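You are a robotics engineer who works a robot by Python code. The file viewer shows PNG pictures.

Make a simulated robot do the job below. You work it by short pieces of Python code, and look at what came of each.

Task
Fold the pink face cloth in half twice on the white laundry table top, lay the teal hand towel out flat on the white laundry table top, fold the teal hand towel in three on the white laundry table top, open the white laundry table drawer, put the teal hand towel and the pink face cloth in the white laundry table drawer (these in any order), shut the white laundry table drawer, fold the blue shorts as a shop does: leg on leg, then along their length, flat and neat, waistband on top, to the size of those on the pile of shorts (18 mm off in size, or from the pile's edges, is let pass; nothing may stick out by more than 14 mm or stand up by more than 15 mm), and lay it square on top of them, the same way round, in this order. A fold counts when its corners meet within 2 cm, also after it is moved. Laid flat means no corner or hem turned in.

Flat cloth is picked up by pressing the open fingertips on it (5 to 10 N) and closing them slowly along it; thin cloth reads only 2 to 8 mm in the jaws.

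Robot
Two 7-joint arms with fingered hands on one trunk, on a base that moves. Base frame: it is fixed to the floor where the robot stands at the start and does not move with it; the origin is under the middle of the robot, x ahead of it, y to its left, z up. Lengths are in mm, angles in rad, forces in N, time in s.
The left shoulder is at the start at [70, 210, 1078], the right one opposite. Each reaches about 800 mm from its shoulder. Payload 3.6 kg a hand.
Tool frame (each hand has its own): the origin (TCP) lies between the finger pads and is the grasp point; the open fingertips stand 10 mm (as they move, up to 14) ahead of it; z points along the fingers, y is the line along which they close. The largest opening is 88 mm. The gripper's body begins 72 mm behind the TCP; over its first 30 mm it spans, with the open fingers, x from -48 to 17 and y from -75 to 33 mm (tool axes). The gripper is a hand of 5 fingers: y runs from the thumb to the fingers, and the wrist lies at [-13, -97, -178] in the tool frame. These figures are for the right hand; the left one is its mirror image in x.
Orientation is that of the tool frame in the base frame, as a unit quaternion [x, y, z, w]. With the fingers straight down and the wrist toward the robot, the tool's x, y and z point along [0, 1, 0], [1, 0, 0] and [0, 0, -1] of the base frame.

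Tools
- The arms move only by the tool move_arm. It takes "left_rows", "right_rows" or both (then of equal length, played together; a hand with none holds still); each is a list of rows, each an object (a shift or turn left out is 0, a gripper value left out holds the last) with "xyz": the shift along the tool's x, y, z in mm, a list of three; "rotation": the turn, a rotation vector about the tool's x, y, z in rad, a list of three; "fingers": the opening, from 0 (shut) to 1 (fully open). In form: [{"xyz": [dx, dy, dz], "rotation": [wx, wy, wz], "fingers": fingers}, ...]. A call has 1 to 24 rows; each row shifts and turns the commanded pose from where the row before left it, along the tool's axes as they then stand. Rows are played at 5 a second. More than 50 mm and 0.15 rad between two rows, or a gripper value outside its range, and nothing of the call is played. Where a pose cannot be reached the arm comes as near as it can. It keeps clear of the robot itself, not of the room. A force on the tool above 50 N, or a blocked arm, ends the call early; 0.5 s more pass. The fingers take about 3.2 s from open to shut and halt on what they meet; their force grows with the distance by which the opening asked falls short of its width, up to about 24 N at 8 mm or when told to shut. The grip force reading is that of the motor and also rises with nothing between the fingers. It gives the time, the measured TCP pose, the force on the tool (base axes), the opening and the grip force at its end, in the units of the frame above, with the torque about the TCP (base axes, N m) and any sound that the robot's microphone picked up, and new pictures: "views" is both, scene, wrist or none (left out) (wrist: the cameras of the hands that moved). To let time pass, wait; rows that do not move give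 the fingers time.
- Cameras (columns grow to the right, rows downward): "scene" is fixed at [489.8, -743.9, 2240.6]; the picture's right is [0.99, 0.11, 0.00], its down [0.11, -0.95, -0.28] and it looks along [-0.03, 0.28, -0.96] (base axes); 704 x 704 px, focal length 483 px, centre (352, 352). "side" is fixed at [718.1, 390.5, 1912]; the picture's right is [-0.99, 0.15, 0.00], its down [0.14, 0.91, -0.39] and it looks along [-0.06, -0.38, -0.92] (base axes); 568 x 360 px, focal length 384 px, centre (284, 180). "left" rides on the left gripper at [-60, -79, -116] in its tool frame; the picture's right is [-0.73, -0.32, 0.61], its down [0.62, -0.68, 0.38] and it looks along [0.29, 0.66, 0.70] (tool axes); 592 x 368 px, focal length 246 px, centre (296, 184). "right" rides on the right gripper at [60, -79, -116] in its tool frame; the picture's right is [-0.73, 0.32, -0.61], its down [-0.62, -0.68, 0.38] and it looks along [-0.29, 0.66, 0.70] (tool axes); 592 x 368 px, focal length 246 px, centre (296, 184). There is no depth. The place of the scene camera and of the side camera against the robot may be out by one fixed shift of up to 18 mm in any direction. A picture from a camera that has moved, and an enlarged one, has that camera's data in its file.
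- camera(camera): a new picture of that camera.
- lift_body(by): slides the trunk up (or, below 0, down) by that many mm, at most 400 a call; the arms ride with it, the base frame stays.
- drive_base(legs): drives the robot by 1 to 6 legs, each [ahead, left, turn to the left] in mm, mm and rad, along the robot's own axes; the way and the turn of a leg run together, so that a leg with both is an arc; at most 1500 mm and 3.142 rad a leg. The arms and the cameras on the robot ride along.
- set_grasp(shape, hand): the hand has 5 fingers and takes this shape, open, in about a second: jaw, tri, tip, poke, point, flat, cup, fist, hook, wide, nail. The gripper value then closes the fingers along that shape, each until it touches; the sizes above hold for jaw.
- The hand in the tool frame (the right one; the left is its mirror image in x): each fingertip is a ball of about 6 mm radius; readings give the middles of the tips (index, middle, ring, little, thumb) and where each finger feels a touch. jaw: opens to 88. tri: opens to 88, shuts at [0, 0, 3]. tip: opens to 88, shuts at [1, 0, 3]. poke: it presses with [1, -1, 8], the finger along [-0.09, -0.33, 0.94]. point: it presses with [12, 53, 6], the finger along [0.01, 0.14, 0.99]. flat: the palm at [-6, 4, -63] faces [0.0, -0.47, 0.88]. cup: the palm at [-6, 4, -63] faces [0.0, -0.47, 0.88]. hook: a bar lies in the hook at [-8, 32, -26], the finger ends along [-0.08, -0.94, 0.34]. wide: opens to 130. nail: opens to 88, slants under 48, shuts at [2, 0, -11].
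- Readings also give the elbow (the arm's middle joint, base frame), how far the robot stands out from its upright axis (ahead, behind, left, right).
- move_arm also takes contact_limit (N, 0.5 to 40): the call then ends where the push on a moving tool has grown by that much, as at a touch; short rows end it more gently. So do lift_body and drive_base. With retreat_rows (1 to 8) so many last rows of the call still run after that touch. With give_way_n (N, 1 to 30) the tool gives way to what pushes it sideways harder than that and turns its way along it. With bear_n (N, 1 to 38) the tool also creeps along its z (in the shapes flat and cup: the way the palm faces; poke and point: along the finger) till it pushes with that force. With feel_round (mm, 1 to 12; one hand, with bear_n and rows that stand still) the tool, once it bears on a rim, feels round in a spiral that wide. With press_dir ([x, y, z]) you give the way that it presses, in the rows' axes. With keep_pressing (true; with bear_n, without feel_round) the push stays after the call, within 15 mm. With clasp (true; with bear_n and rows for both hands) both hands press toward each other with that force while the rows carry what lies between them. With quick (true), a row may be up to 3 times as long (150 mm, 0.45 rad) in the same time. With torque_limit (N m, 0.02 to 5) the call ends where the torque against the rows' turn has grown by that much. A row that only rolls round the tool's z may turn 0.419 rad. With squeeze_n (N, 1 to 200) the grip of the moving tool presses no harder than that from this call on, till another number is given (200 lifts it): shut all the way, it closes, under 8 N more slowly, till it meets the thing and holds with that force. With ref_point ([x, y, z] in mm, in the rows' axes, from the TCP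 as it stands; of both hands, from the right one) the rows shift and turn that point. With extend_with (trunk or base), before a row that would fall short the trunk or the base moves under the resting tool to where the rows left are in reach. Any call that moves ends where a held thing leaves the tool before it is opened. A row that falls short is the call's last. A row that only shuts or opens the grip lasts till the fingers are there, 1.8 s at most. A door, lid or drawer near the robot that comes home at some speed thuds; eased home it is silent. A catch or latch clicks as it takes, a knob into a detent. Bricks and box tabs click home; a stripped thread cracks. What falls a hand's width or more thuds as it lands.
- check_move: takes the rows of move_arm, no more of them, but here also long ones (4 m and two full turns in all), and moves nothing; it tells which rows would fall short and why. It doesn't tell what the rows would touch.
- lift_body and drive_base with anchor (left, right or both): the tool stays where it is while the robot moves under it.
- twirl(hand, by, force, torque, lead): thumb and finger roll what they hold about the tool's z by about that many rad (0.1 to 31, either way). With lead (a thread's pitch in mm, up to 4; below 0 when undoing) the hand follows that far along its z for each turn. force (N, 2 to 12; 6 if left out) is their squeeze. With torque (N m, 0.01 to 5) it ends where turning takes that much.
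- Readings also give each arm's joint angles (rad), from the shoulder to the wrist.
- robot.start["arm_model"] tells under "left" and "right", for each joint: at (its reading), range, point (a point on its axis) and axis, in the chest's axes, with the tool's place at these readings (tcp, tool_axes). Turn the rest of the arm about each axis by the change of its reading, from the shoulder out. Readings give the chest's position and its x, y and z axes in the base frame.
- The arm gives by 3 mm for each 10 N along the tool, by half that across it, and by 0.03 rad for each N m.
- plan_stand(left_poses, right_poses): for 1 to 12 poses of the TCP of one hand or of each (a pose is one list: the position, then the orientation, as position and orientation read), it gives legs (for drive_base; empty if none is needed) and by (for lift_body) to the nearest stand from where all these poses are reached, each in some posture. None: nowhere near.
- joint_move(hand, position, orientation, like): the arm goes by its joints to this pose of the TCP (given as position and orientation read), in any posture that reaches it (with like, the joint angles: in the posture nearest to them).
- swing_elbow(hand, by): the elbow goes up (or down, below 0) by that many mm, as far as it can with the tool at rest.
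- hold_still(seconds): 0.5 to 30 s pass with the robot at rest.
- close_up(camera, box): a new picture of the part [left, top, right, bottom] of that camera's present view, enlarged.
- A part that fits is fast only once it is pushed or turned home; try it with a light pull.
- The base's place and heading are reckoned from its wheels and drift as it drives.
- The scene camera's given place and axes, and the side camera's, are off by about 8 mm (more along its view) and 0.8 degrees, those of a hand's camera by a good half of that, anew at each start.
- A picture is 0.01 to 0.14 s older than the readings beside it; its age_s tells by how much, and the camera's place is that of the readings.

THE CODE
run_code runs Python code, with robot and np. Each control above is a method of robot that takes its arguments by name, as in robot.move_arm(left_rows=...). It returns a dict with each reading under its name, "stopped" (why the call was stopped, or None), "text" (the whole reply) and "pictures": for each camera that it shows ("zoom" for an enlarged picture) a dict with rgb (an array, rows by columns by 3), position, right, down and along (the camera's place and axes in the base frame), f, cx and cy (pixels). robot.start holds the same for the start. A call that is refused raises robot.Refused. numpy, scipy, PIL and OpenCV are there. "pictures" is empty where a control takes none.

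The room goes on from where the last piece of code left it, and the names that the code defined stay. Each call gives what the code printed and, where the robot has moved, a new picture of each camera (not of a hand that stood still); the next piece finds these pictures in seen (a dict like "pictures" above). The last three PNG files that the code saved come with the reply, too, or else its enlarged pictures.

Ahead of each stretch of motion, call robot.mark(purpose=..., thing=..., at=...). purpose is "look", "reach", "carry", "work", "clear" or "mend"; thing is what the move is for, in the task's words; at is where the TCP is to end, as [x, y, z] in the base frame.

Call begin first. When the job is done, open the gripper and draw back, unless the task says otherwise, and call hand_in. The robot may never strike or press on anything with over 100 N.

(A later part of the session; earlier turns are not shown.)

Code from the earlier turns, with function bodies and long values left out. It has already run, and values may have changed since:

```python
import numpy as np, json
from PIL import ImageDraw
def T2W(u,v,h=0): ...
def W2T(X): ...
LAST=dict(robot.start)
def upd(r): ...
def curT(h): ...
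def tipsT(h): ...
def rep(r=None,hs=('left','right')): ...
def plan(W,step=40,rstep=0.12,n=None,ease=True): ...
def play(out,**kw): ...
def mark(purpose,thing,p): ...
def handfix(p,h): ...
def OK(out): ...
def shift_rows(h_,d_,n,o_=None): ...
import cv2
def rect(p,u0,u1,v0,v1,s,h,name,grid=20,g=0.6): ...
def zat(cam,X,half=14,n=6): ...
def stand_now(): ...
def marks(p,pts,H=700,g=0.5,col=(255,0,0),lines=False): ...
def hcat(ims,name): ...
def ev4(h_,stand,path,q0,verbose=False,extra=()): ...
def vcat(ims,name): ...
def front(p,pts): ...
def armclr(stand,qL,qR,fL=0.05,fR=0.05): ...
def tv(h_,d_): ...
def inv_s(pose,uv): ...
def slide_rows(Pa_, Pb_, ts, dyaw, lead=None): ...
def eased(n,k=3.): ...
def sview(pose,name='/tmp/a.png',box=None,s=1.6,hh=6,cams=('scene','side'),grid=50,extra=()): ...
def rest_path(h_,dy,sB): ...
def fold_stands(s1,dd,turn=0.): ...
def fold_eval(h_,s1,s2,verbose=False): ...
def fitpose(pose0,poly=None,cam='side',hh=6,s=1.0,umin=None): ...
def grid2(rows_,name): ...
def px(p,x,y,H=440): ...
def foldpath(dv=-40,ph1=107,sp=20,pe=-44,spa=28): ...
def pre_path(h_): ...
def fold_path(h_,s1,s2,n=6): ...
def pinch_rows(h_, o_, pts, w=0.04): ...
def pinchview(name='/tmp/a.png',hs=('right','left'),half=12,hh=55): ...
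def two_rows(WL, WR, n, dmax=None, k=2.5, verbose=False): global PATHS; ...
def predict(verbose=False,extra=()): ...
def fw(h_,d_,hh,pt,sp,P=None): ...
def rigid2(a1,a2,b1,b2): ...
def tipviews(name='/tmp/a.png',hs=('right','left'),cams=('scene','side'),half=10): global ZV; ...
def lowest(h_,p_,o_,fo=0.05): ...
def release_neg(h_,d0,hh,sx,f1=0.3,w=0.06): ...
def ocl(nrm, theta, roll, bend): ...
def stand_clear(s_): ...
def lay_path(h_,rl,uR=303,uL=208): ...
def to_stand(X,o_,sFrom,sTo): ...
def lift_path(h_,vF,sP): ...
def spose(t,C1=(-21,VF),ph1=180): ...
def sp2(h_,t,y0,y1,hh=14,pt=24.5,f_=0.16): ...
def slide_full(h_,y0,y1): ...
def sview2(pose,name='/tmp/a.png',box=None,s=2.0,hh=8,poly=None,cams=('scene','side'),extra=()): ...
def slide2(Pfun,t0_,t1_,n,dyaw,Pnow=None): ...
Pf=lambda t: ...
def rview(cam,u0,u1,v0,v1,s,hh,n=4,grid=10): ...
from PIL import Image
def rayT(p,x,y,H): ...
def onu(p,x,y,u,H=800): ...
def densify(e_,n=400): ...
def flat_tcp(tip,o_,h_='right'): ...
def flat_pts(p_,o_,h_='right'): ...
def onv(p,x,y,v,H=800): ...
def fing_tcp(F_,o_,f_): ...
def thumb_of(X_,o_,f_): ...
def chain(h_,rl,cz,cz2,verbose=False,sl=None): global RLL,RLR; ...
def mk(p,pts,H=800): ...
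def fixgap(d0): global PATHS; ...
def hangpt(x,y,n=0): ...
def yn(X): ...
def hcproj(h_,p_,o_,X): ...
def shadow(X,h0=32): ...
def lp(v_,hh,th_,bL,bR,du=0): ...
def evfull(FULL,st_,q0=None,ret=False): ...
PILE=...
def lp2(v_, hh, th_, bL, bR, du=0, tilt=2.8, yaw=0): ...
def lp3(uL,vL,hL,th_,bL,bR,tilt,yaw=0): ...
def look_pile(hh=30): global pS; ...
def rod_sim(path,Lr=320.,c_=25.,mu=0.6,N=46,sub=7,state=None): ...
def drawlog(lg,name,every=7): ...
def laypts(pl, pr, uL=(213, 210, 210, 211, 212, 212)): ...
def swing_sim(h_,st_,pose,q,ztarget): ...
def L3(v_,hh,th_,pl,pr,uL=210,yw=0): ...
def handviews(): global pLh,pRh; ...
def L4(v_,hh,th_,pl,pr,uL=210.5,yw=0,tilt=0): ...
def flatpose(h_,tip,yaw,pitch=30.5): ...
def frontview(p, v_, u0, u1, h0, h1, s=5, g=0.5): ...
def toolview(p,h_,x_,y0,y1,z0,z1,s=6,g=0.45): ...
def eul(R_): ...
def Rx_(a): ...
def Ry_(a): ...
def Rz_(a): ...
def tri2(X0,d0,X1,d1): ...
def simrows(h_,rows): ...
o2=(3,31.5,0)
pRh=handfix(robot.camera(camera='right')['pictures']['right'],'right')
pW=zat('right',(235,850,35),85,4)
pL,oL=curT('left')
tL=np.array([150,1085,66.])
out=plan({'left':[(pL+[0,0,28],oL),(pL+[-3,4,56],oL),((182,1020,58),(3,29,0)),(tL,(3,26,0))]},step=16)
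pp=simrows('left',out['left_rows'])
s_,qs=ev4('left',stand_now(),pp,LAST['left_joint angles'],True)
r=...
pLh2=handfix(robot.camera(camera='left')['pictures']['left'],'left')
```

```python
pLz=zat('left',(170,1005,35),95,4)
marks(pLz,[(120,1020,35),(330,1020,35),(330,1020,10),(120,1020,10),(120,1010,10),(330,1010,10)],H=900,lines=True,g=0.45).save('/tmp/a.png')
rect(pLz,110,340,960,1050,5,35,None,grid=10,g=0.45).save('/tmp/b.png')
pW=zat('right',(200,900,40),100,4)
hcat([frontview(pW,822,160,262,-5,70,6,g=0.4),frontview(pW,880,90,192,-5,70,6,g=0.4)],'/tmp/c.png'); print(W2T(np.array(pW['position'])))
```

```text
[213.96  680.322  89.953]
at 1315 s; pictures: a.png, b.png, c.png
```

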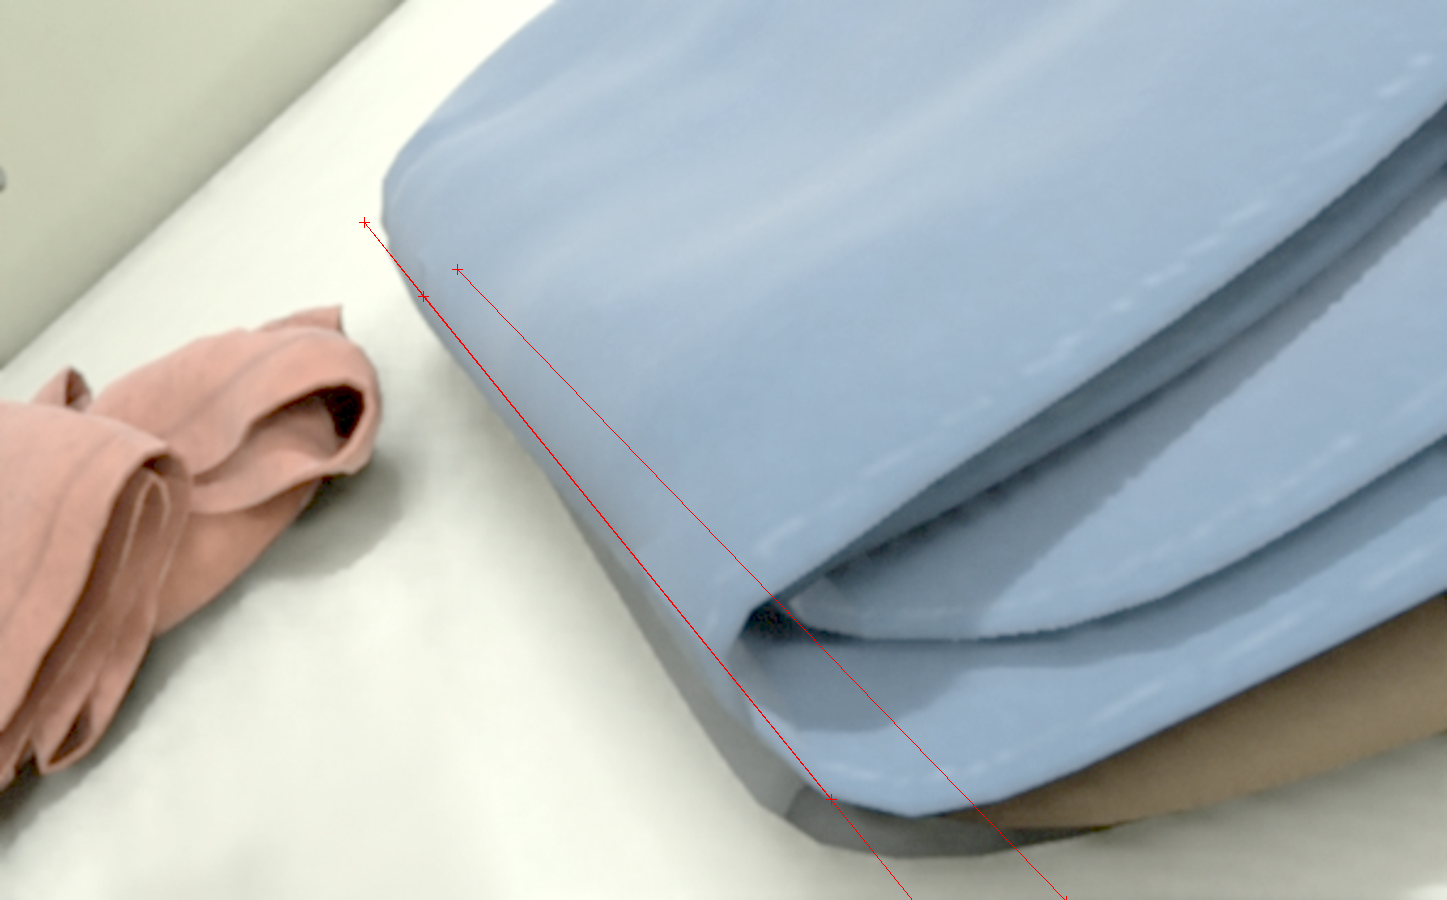

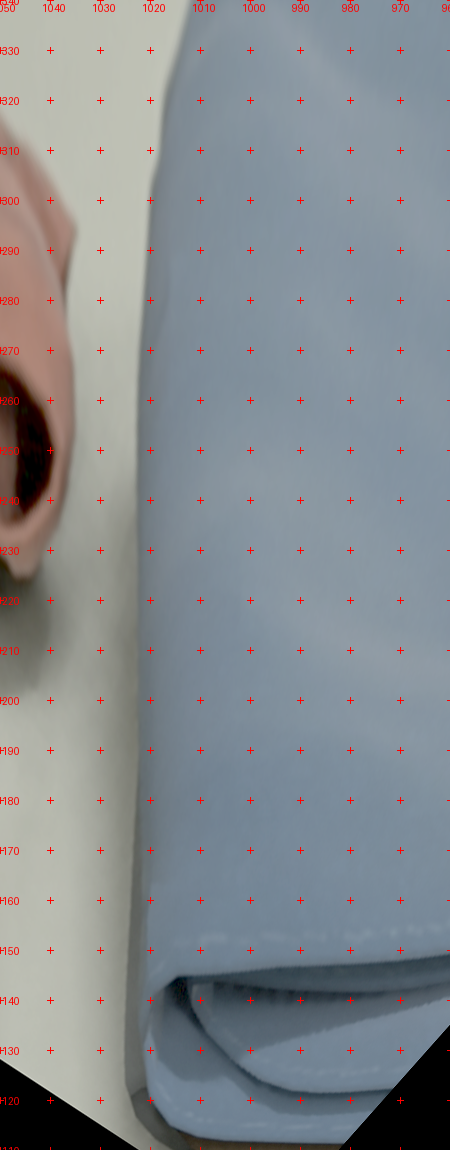

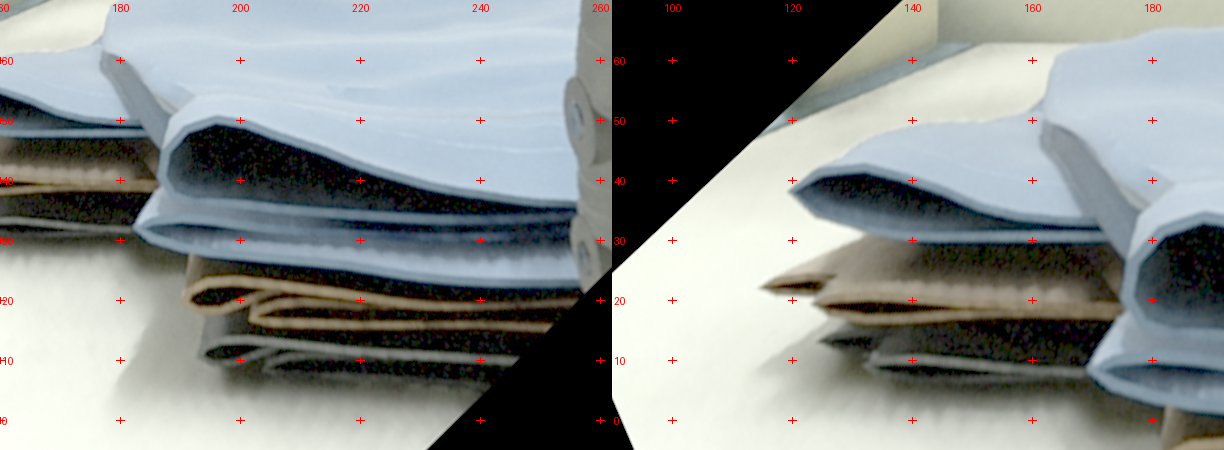

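```python
pW=zat('right',(225,1000,45),90,4)
frontview(pW,1004,100,340,10,80,5.5,g=0.6).save('/tmp/a.png')
# left camera: top silhouette seen along u, rectified on u-planes
def sideview(p,u_,v0,v1,h0,h1,s=5,g=0.5):
    V,Hh=np.meshgrid(np.arange(v1,v0,-1/s),np.arange(h1,h0,-1/s)); X=np.stack([np.full_like(V,u_),V,Hh],-1).reshape(-1,3)
    O_=T2W(0,0,0); Xw=O_+X@np.array([T2W(1,0,0)-O_,T2W(0,1,0)-O_,T2W(0,0,1)-O_]); d_=Xw-np.array(p['position']); z_=d_@np.array(p['along'])
    mx=(p['cx']+p['f']*(d_@np.array(p['right']))/z_-0.5).reshape(V.shape).astype(np.float32); my=(p['cy']+p['f']*(d_@np.array(p['down']))/z_-0.5).reshape(V.shape).astype(np.float32)
    a_=cv2.remap(np.asarray(p['rgb'],np.float32),mx,my,cv2.INTER_CUBIC); a_=(np.clip(a_/np.percentile(a_,99.5),0,1)**g*255).astype(np.uint8); im=Image.fromarray(a_); d=ImageDraw.Draw(im)
    for h_ in range(int(np.ceil(h0/10))*10,int(h1),10):
        d.text((2,(h1-h_)*s-5),str(h_),fill=(255,0,0))
        for v_ in range(int(np.ceil(v0/20))*20,int(v1),20):
            x,y=(v1-v_)*s,(h1-h_)*s; d.line([x-4,y,x+4,y],fill=(255,0,0)); d.line([x,y-3,x,y+3],fill=(255,0,0))
    for v_ in range(int(np.ceil(v0/20))*20,int(v1),20): d.text(((v1-v_)*s-8,2),str(v_),fill=(255,0,0))
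    return im
sideview(pLh2,135,880,1040,0,110,7).save('/tmp/b.png')
sideview(pLh2,318,780,1040,0,80,5).save('/tmp/c.png')
```

```text
at 1315 s; pictures: a.png, b.png, c.png
```

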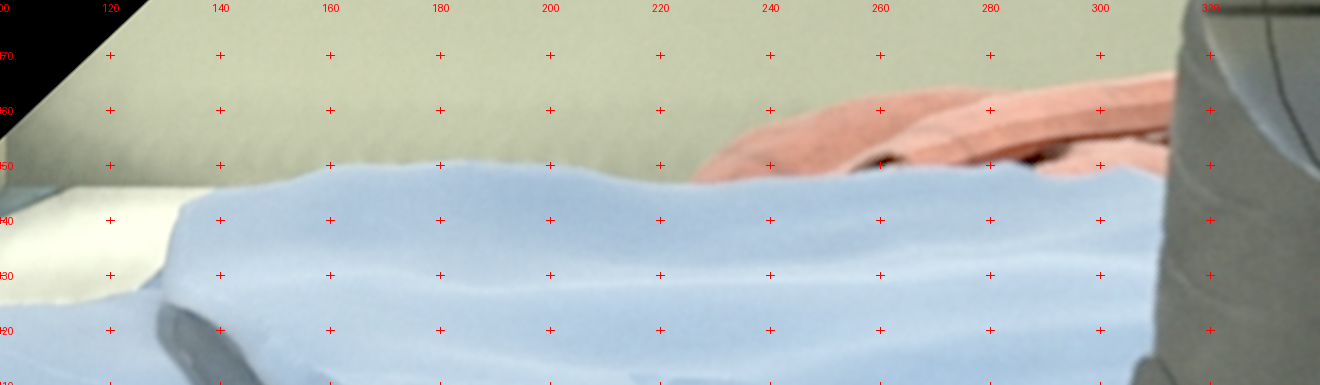

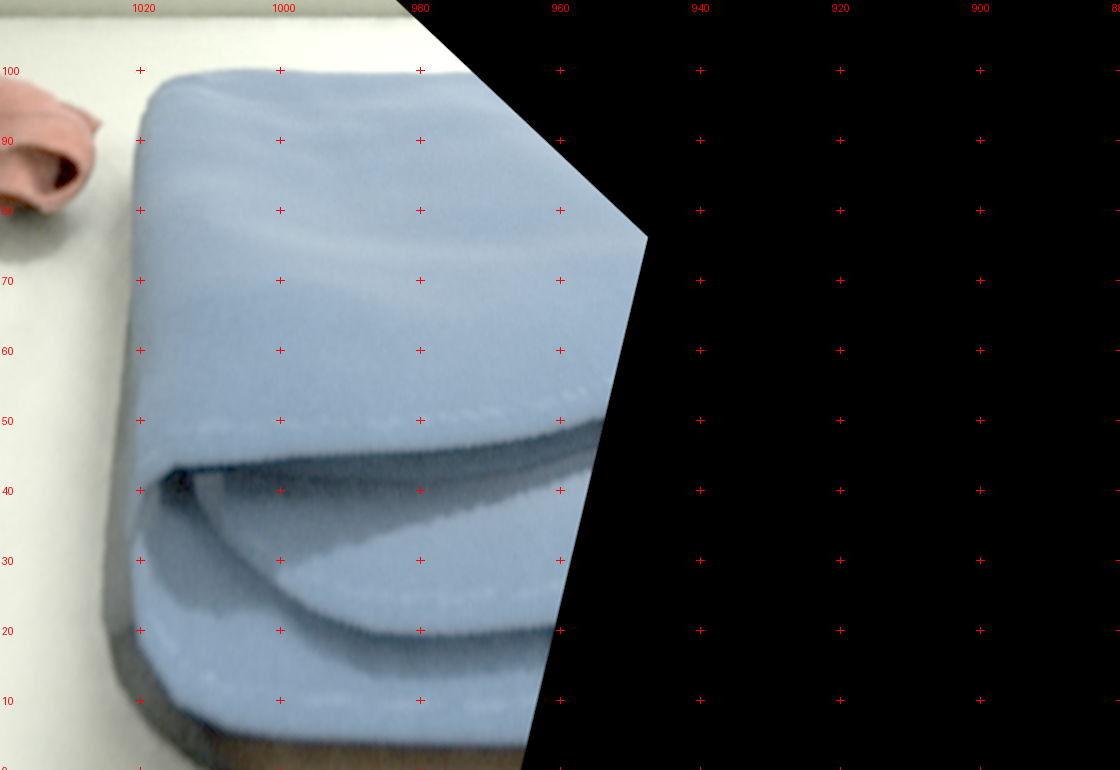

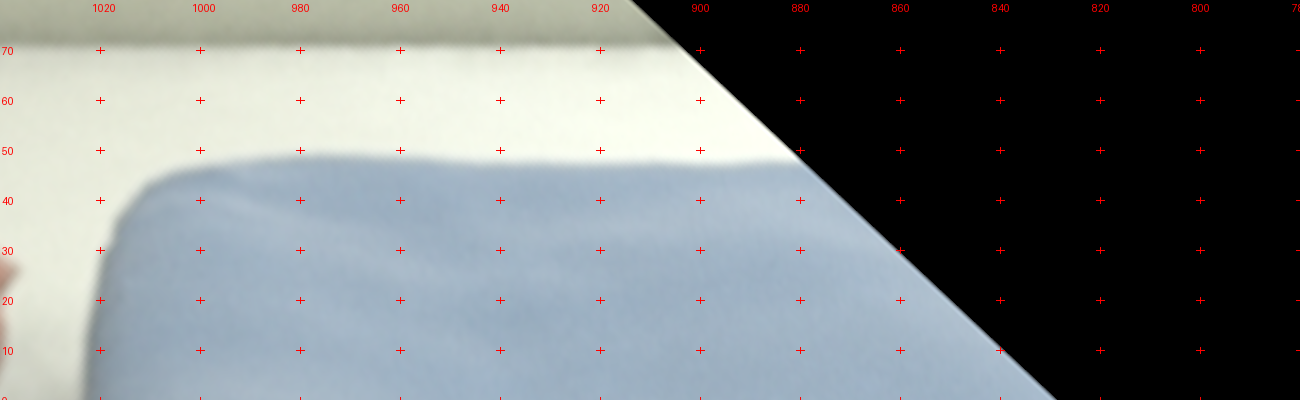

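```python
out=plan({'right':[((266,780,21),(91,26,0)),((268,755,30),(91,29,0))]},step=9)
pp=simrows('right',out['right_rows'])
s_,qs=ev4('right',stand_now(),pp,LAST['right_joint angles'],True)
if s_>0.15 and OK(out):
    mark('clear','blue shorts',(268,755,30))
    r=play(out); rep(r,('right',))
look_pile(40)
pW=zat('right',(240,820,35),100,4)
frontview(pW,817,150,320,-5,70,7,g=0.4).save('/tmp/c.png'); print(W2T(np.array(pW['position'])))
```

```text
r [266. 794.  20.] [91. 26. -0.] s 0.62 err 0 body 145 room 73 [ 0.57  0.84 -1.04  1.89  0.53 -0.43  0.42] el [ 201. -423. -180.]
r [266. 787.  20.] [91. 26. -0.] s 0.60 err 0 body 148 room 73 [ 0.55  0.86 -1.04  1.91  0.53 -0.42  0.42] el [ 196. -427. -178.]
r [266. 780.  21.] [91. 26. -0.] s 0.58 err 0 body 150 room 73 [ 0.54  0.88 -1.03  1.93  0.52 -0.41  0.43] el [ 190. -432. -176.]
r [266. 772.  23.] [91. 26. -0.] s 0.56 err 0 body 153 room 74 [ 0.52  0.91 -1.02  1.95  0.51 -0.4   0.44] el [ 184. -437. -173.]
r [267. 765.  25.] [91. 27. -0.] s 0.54 err 0 body 156 room 75 [ 0.49  0.93 -1.    1.98  0.5  -0.38  0.45] el [ 177. -443. -171.]
r [268. 758.  28.] [91. 28. -0.] s 0.52 err 0 body 158 room 76 [ 0.46  0.95 -0.98  1.99  0.48 -0.35  0.46] el [ 169. -447. -169.]
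r [268. 755.  30.] [91. 29. -0.] s 0.51 err 0 body 159 room 76 [ 0.44  0.97 -0.96  2.    0.47 -0.34  0.47] el [ 166. -450. -168.]
7 rows: every row is in reach
right fingertips at the last pose, as now bent (base frame): [[621.0, 494.0, 810.0], [633.0, 500.0, 810.0], [647.0, 504.0, 813.0], [660.0, 507.0, 823.0], [631.0, 483.0, 804.0]]
right T [268.  755.4  29.1] o [90.8 29.  -0. ] F [0.3, -0.4, -0.9] w 4.2 g 0.0 q [ 0.42  0.96 -0.94  2.02  0.44 -0.35  0.48]
t 1316.9 chest z 1138.3
[215.893 634.47   92.999]
at 1317 s; pictures: scene, right, side, a.png, b.png, c.png
```

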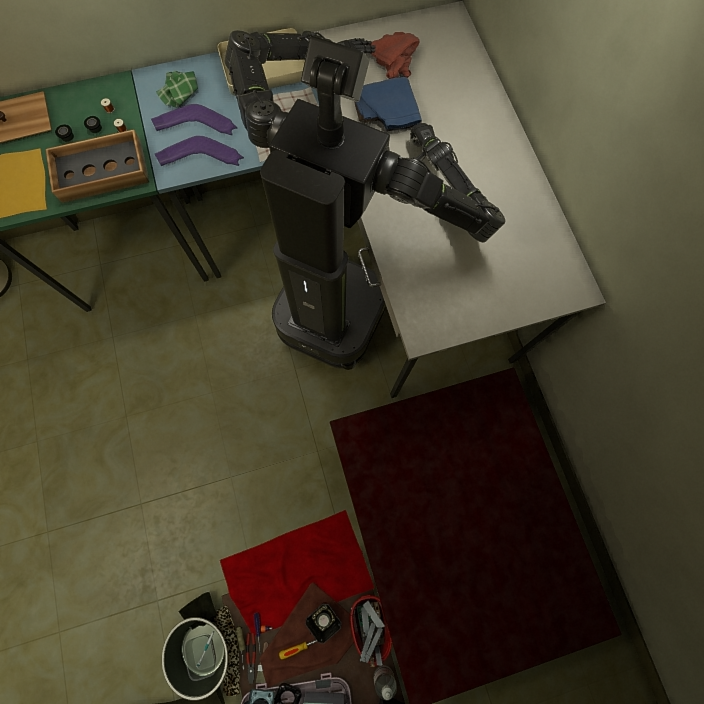

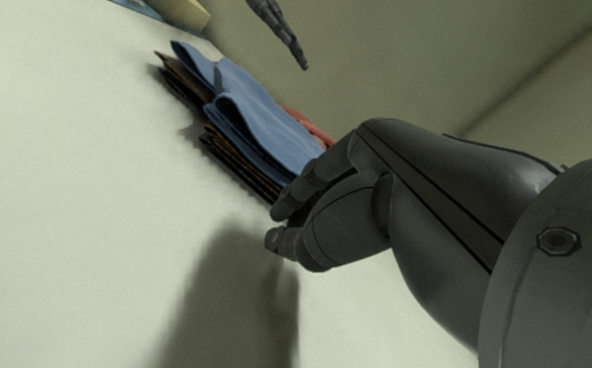

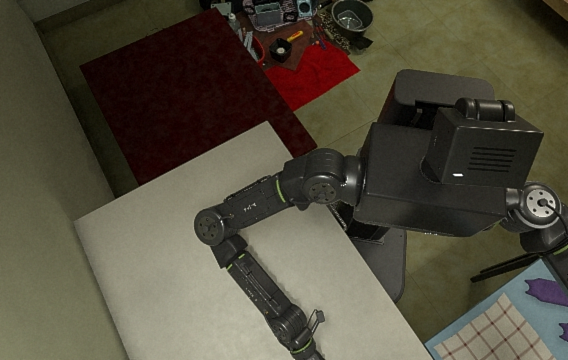

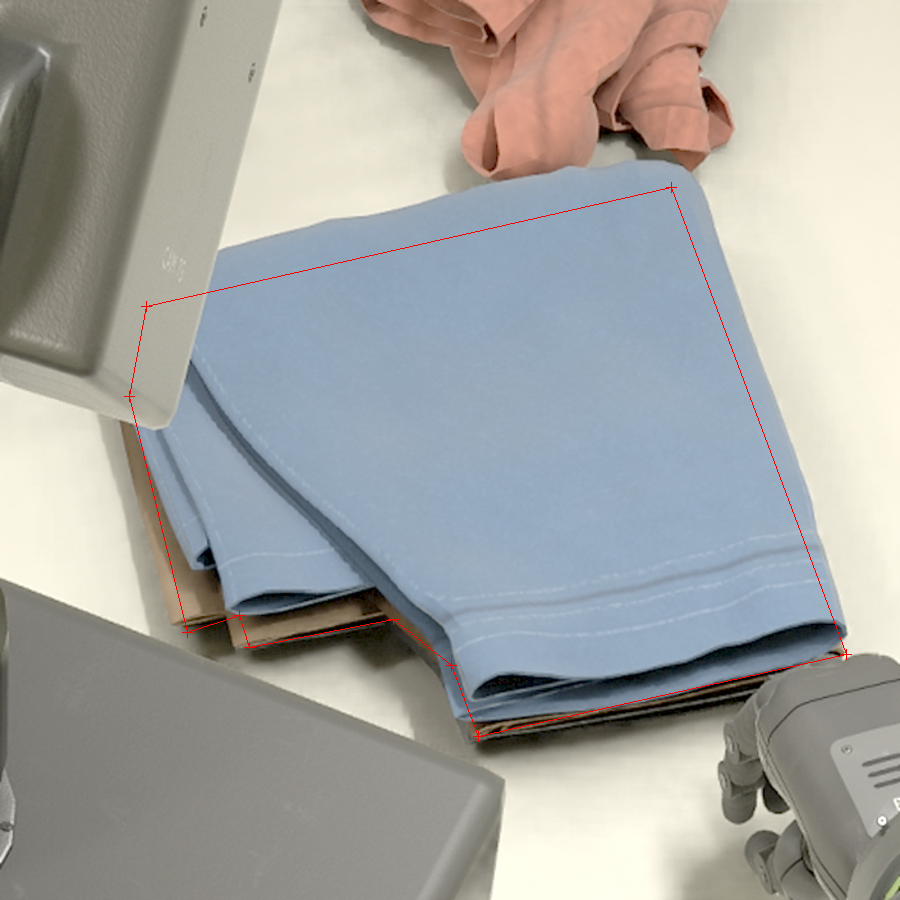

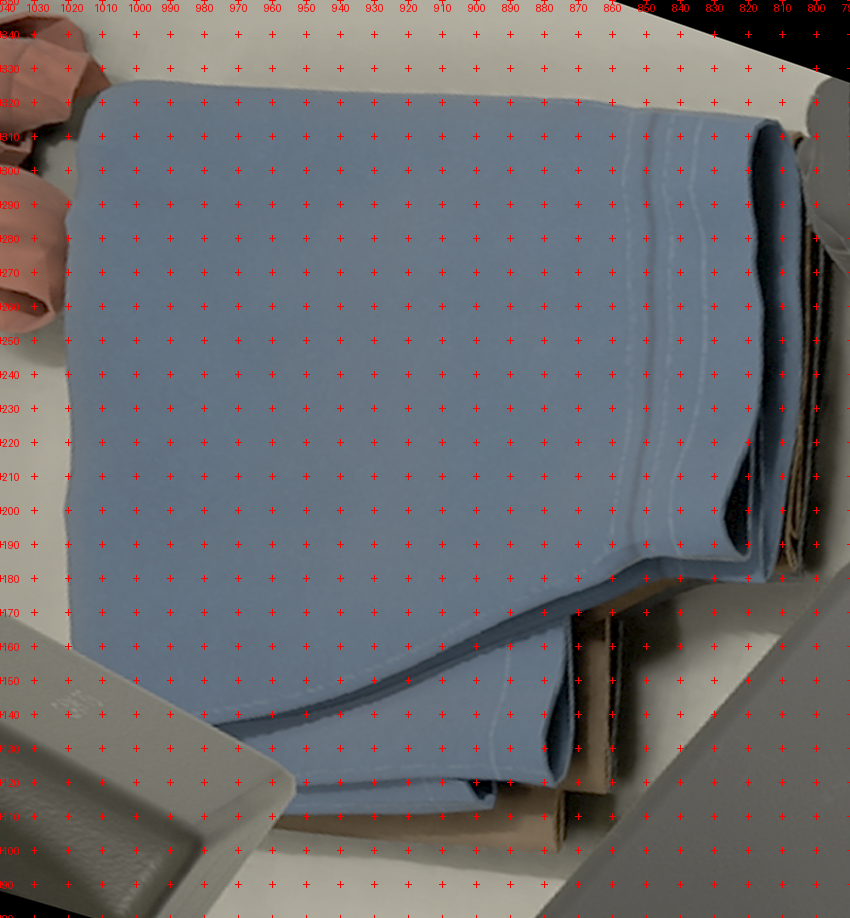

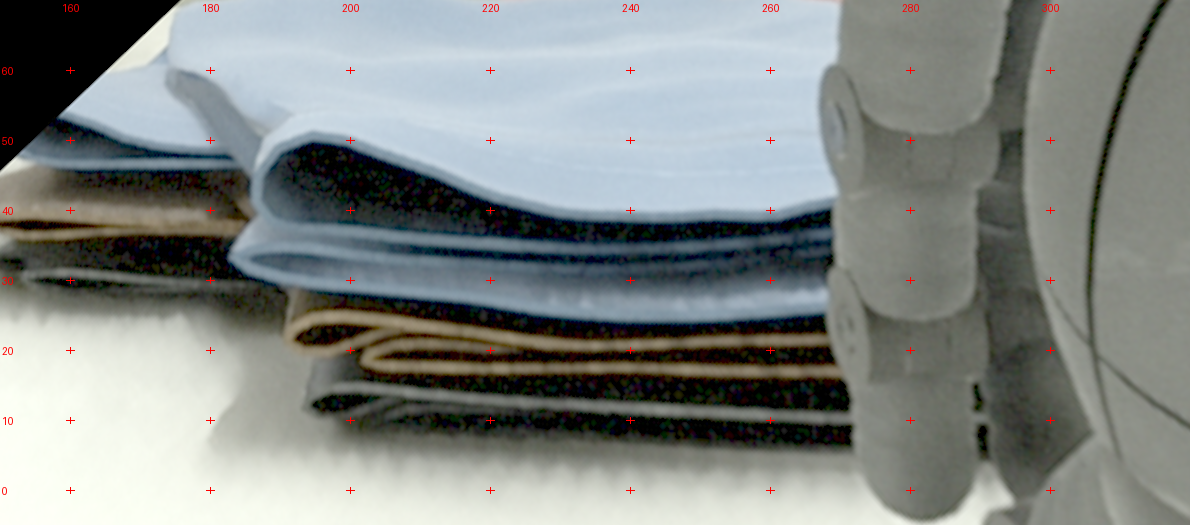

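```python
WL=[((140,1078,110),(4,26,0)),((110,1045,185),(8,26,0))]
WR=[((266,738,75),(90,28,0)),((262,690,175),(88,24,0))]
out=two_rows(WL,WR,11)
for i,r_ in enumerate(out['right_rows']):
    if i>=2: r_['fingers']=1.0
res=predict(verbose=True)
print(OK(out))
```

```text
max step [np.float64(16.4), np.float64(17.1)] max turn [np.float64(0.012), np.float64(0.013)] spacing [353.8 372.9 386.3]
l [ 149. 1084.   71.] [ 3. 26.  0.] s 0.62 err 0 body 150 room 119 [ 1.44  0.78 -1.94  1.25 -0.    0.3   1.48] el [300. 407. -40.]
l [ 146. 1083.   84.] [ 3. 26.  0.] s 0.58 err 0 body 152 room 132 [ 1.49  0.8  -1.98  1.29 -0.01  0.28  1.51] el [298. 412. -29.]
l [ 143. 1080.  100.] [ 4. 26.  0.] s 0.54 err 0 body 154 room 146 [ 1.56  0.83 -2.03  1.35 -0.01  0.26  1.56] el [294. 418. -15.]
l [ 139. 1077.  114.] [ 4. 26.  0.] s 0.49 err 0 body 156 room 160 [ 1.62  0.85 -2.07  1.41 -0.02  0.23  1.59] el [290. 423.  -2.]
l [ 135. 1073.  128.] [ 5. 26.  0.] s 0.45 err 0 body 158 room 172 [ 1.68  0.87 -2.12  1.46 -0.02  0.21  1.62] el [285. 428.  10.]
l [ 130. 1069.  140.] [ 5. 26.  0.] s 0.40 err 0 body 159 room 184 [ 1.74  0.89 -2.17  1.52 -0.02  0.18  1.65] el [279. 432.  22.]
l [ 126. 1064.  152.] [ 6. 26.  0.] s 0.35 err 0 body 160 room 196 [ 1.81  0.9  -2.21  1.57 -0.02  0.15  1.68] el [274. 436.  33.]
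l [ 121. 1059.  164.] [ 6. 26.  0.] s 0.30 err 0 body 161 room 207 [ 1.88  0.92 -2.26  1.62 -0.02  0.13  1.71] el [268. 439.  45.]
l [ 116. 1053.  174.] [ 7. 26.  0.] s 0.25 err 0 body 162 room 217 [ 1.94  0.93 -2.32  1.68 -0.02  0.1   1.74] el [261. 443.  55.]
l [ 112. 1048.  182.] [ 8. 26.  0.] s 0.21 err 0 body 162 room 224 [ 1.99  0.94 -2.35  1.72 -0.03  0.07  1.76] el [256. 445.  64.]
l [ 110. 1045.  185.] [ 8. 26.  0.] s 0.19 err 0 body 163 room 227 [ 2.02  0.94 -2.37  1.74 -0.04  0.06  1.79] el [253. 446.  67.]
left score 0.19 [ 2.02  0.94 -2.37  1.74 -0.04  0.06  1.79]
r [268. 753.  36.] [91. 29. -0.] s 0.49 err 0 body 160 room 82 [ 0.44  0.97 -0.95  2.03  0.47 -0.36  0.48] el [ 164. -451. -167.]
r [267. 748.  48.] [90. 29. -0.] s 0.44 err 0 body 163 room 95 [ 0.44  1.   -0.93  2.07  0.48 -0.39  0.49] el [ 162. -457. -160.]
r [266. 742.  64.] [90. 28. -0.] s 0.39 err 0 body 167 room 112 [ 0.45  1.04 -0.92  2.13  0.5  -0.42  0.51] el [ 160. -463. -151.]
r [266. 736.  80.] [90. 28.  0.] s 0.34 err 0 body 170 room 128 [ 0.46  1.07 -0.9   2.18  0.52 -0.46  0.53] el [ 158. -469. -141.]
r [265. 729.  96.] [90. 27.  0.] s 0.29 err 0 body 174 room 145 [ 0.48  1.11 -0.89  2.23  0.55 -0.5   0.55] el [ 156. -476. -131.]
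r [265. 722. 111.] [89. 27.  0.] s 0.24 err 0 body 177 room 162 [ 0.5   1.15 -0.87  2.28  0.58 -0.53  0.56] el [ 154. -482. -119.]
r [264. 715. 126.] [89. 26.  0.] s 0.19 err 0 body 180 room 178 [ 0.52  1.19 -0.86  2.32  0.62 -0.56  0.58] el [ 151. -487. -108.]
r [263. 708. 142.] [89. 26.  0.] s 0.15 err 0 body 183 room 195 [ 0.55  1.23 -0.84  2.36  0.66 -0.59  0.59] el [ 149. -492.  -96.]
r [263. 700. 157.] [88. 25.  0.] s 0.11 err 0 body 185 room 211 [ 0.58  1.27 -0.82  2.4   0.72 -0.62  0.6 ] el [ 145. -497.  -83.]
r [262. 693. 169.] [88. 24.  0.] s 0.08 err 0 body 187 room 225 [ 0.6   1.3  -0.81  2.43  0.77 -0.64  0.6 ] el [ 142. -501.  -73.]
r [262. 690. 175.] [88. 24.  0.] s 0.07 err 0 body 188 room 231 [ 0.61  1.32 -0.8   2.44  0.79 -0.65  0.6 ] el [ 140. -503.  -68.]
right score 0.07 [ 0.61  1.32 -0.8   2.44  0.79 -0.65  0.6 ]
arm clearance 302
11 rows: every row is in reach
left fingertips at the last pose, as now bent (base frame): [[430.0, 720.0, 1019.0], [428.0, 740.0, 1016.0], [412.0, 753.0, 1019.0], [385.0, 758.0, 1020.0], [410.0, 679.0, 1021.0]]
right fingertips at the last pose, as now bent (base frame): [[641.0, 432.0, 955.0], [654.0, 437.0, 955.0], [668.0, 440.0, 958.0], [681.0, 443.0, 968.0], [651.0, 419.0, 950.0]]
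True
at 1317 s; pictures: scene, side
```

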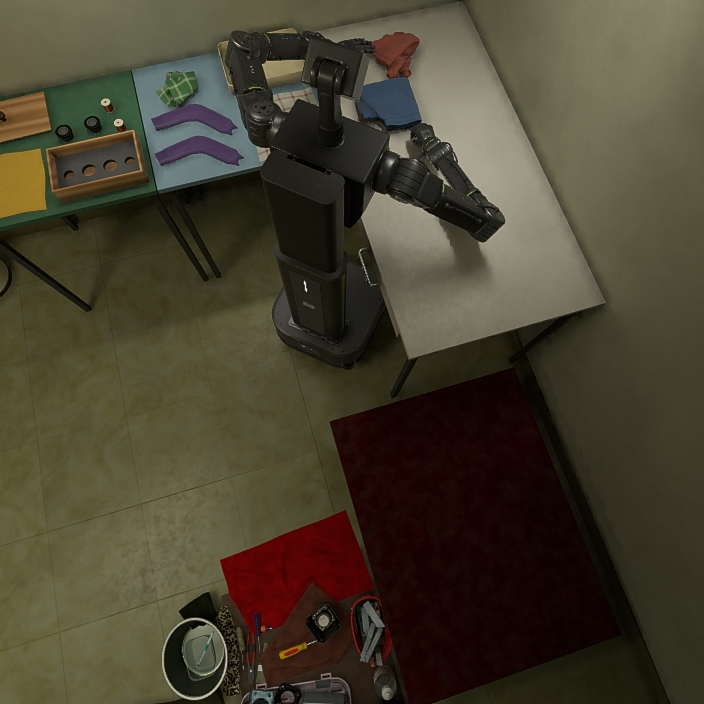

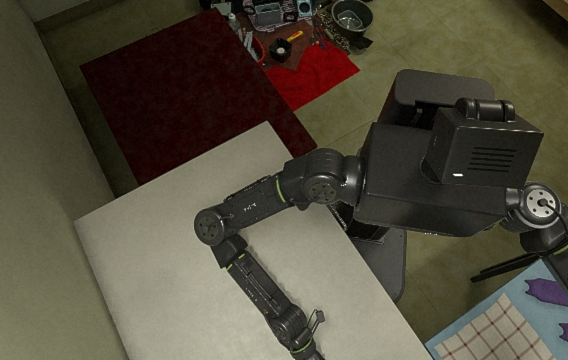

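```python
WL=[((142,1081,110),(4,26,0)),((118,1065,178),(7,26,0))]
WR=[((280,742,75),(94,28,0)),((325,715,170),(102,26,0))]
out=two_rows(WL,WR,11)
for i,r_ in enumerate(out['right_rows']):
    if i>=2: r_['fingers']=1.0
res=predict()
if OK(out):
    mark('clear','blue shorts',(325,715,170))
    r=play(out); rep(r)
    r=upd(robot.set_grasp(shape='jaw',hand='left')); rep(r)
look_pile(40)
pRh=handfix(robot.camera(camera='right')['pictures']['right'],'right'); pLh2=handfix(robot.camera(camera='left')['pictures']['left'],'left')
vcat([marks(pRh,[],H=500),marks(pLh2,[],H=500)],'/tmp/c.png')
```

```text
max step [np.float64(15.9), np.float64(16.9)] max turn [np.float64(0.008), np.float64(0.023)] spacing [354.2 380.  406.7]
left score 0.26 [ 1.94  0.92 -2.31  1.62 -0.03  0.14  1.75]
right score 0.41 [ 1.12  1.3  -1.3   2.05  1.82 -0.42 -0.48]
arm clearance 302
11 rows: every row is in reach
left fingertips at the last pose, as now bent (base frame): [[430.0, 740.0, 1012.0], [428.0, 761.0, 1008.0], [413.0, 774.0, 1012.0], [386.0, 779.0, 1013.0], [409.0, 700.0, 1014.0]]
right fingertips at the last pose, as now bent (base frame): [[688.0, 477.0, 951.0], [699.0, 485.0, 951.0], [712.0, 492.0, 954.0], [724.0, 497.0, 963.0], [700.0, 468.0, 945.0]]
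left T [ 118.8 1064.9  178.1] o [ 7.3 26.  -0.1] F [-1.5, 1.8, -0.3] w 0.0 g 0.1 q [ 1.96  0.94 -2.33  1.65 -0.02  0.13  1.74]
right T [325.  714.1 170.9] o [102.2  26.5  -0.1] F [0.7, -0.9, -0.5] w 87.0 g 0.0 q [ 1.05  1.31 -1.23  2.08  1.78 -0.43 -0.46]
t 1319.6 chest z 1138.3
left T [ 118.8 1064.9  177.8] o [ 7.3 25.9 -0.1] F [-2.0, 1.7, -0.2] w 81.3 g 0.1 q [ 1.96  0.94 -2.33  1.65 -0.02  0.13  1.74]
right T [324.8 714.3 170.8] o [102.2  26.5  -0.1] F [0.5, -0.6, -0.3] w 87.0 g 0.0 q [ 1.05  1.31 -1.23  2.08  1.78 -0.43 -0.46]
t 1320.5 chest z 1138.3
at 1321 s; pictures: scene, right, left, side, a.png, b.png, c.png
```

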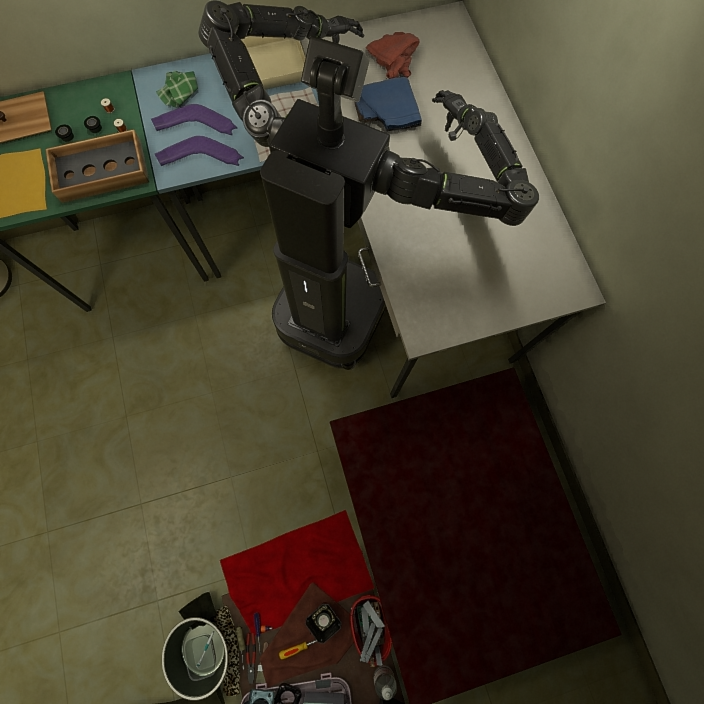

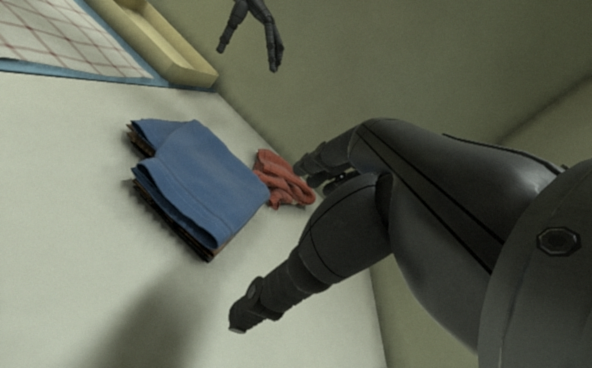

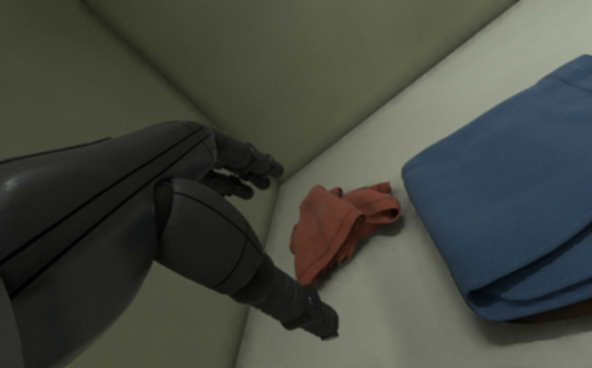

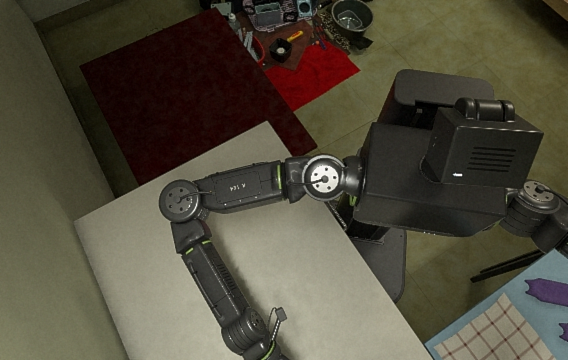

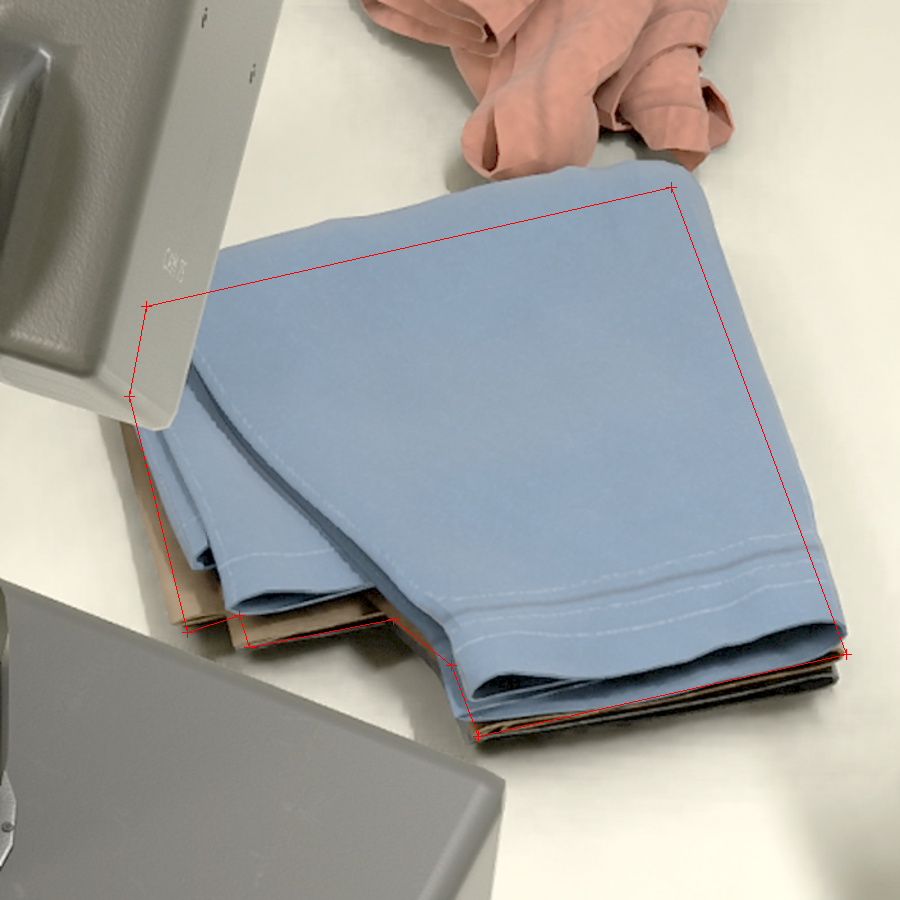

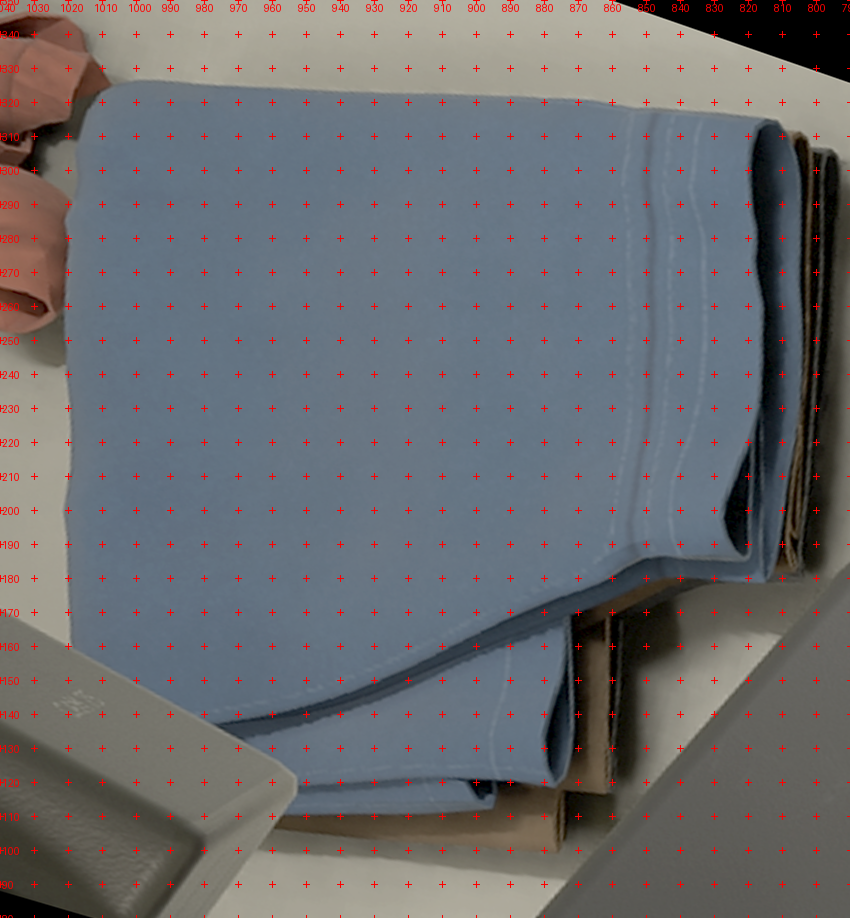

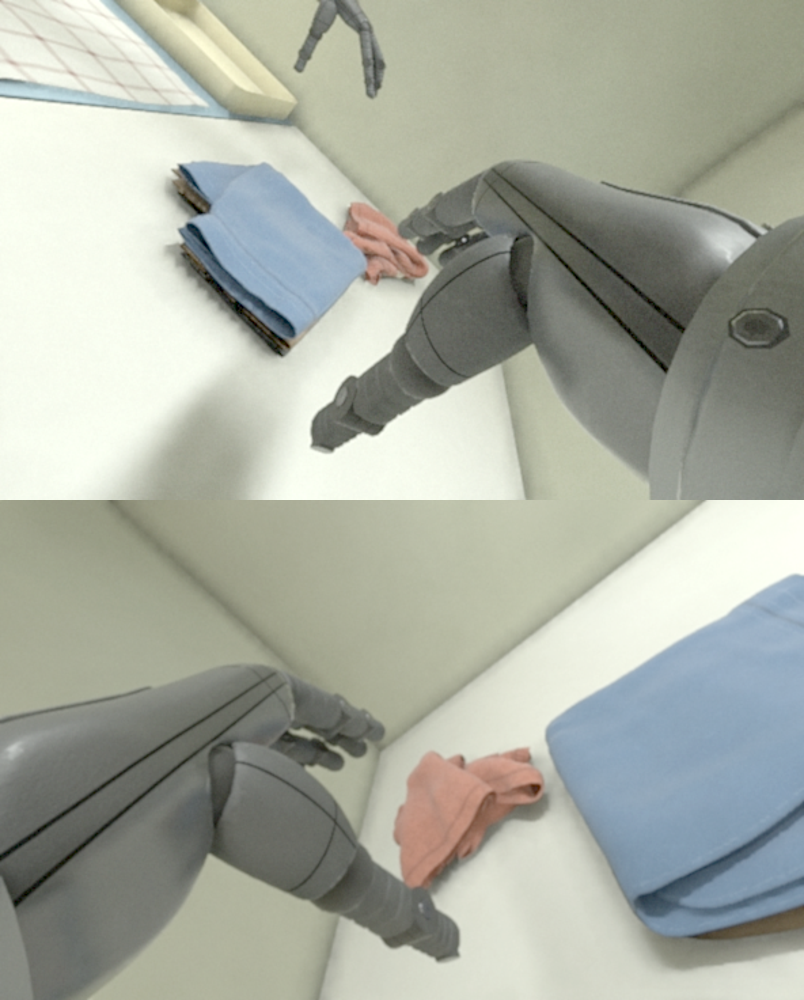

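```python
s0=robot.start['pictures']['scene']['rgb']; s1=robot.camera(camera='scene')['pictures']['scene']['rgb']
def br_(a): return Image.fromarray((np.clip(np.asarray(a,float)/200,0,1)**0.6*255).astype(np.uint8))
hcat([br_(s0),br_(s1)],'/tmp/a.png')
bx=(335,200,435,380)
hcat([br_(s0).crop(bx).resize((500,900),Image.BICUBIC),br_(s1).crop(bx).resize((500,900),Image.BICUBIC)],'/tmp/b.png')
bx=(130,10,450,200)
vcat([br_(s0).crop(bx).resize((960,570),Image.BICUBIC),br_(s1).crop(bx).resize((960,570),Image.BICUBIC)],'/tmp/c.png')
```

```text
at 1321 s; pictures: a.png, b.png, c.png
```

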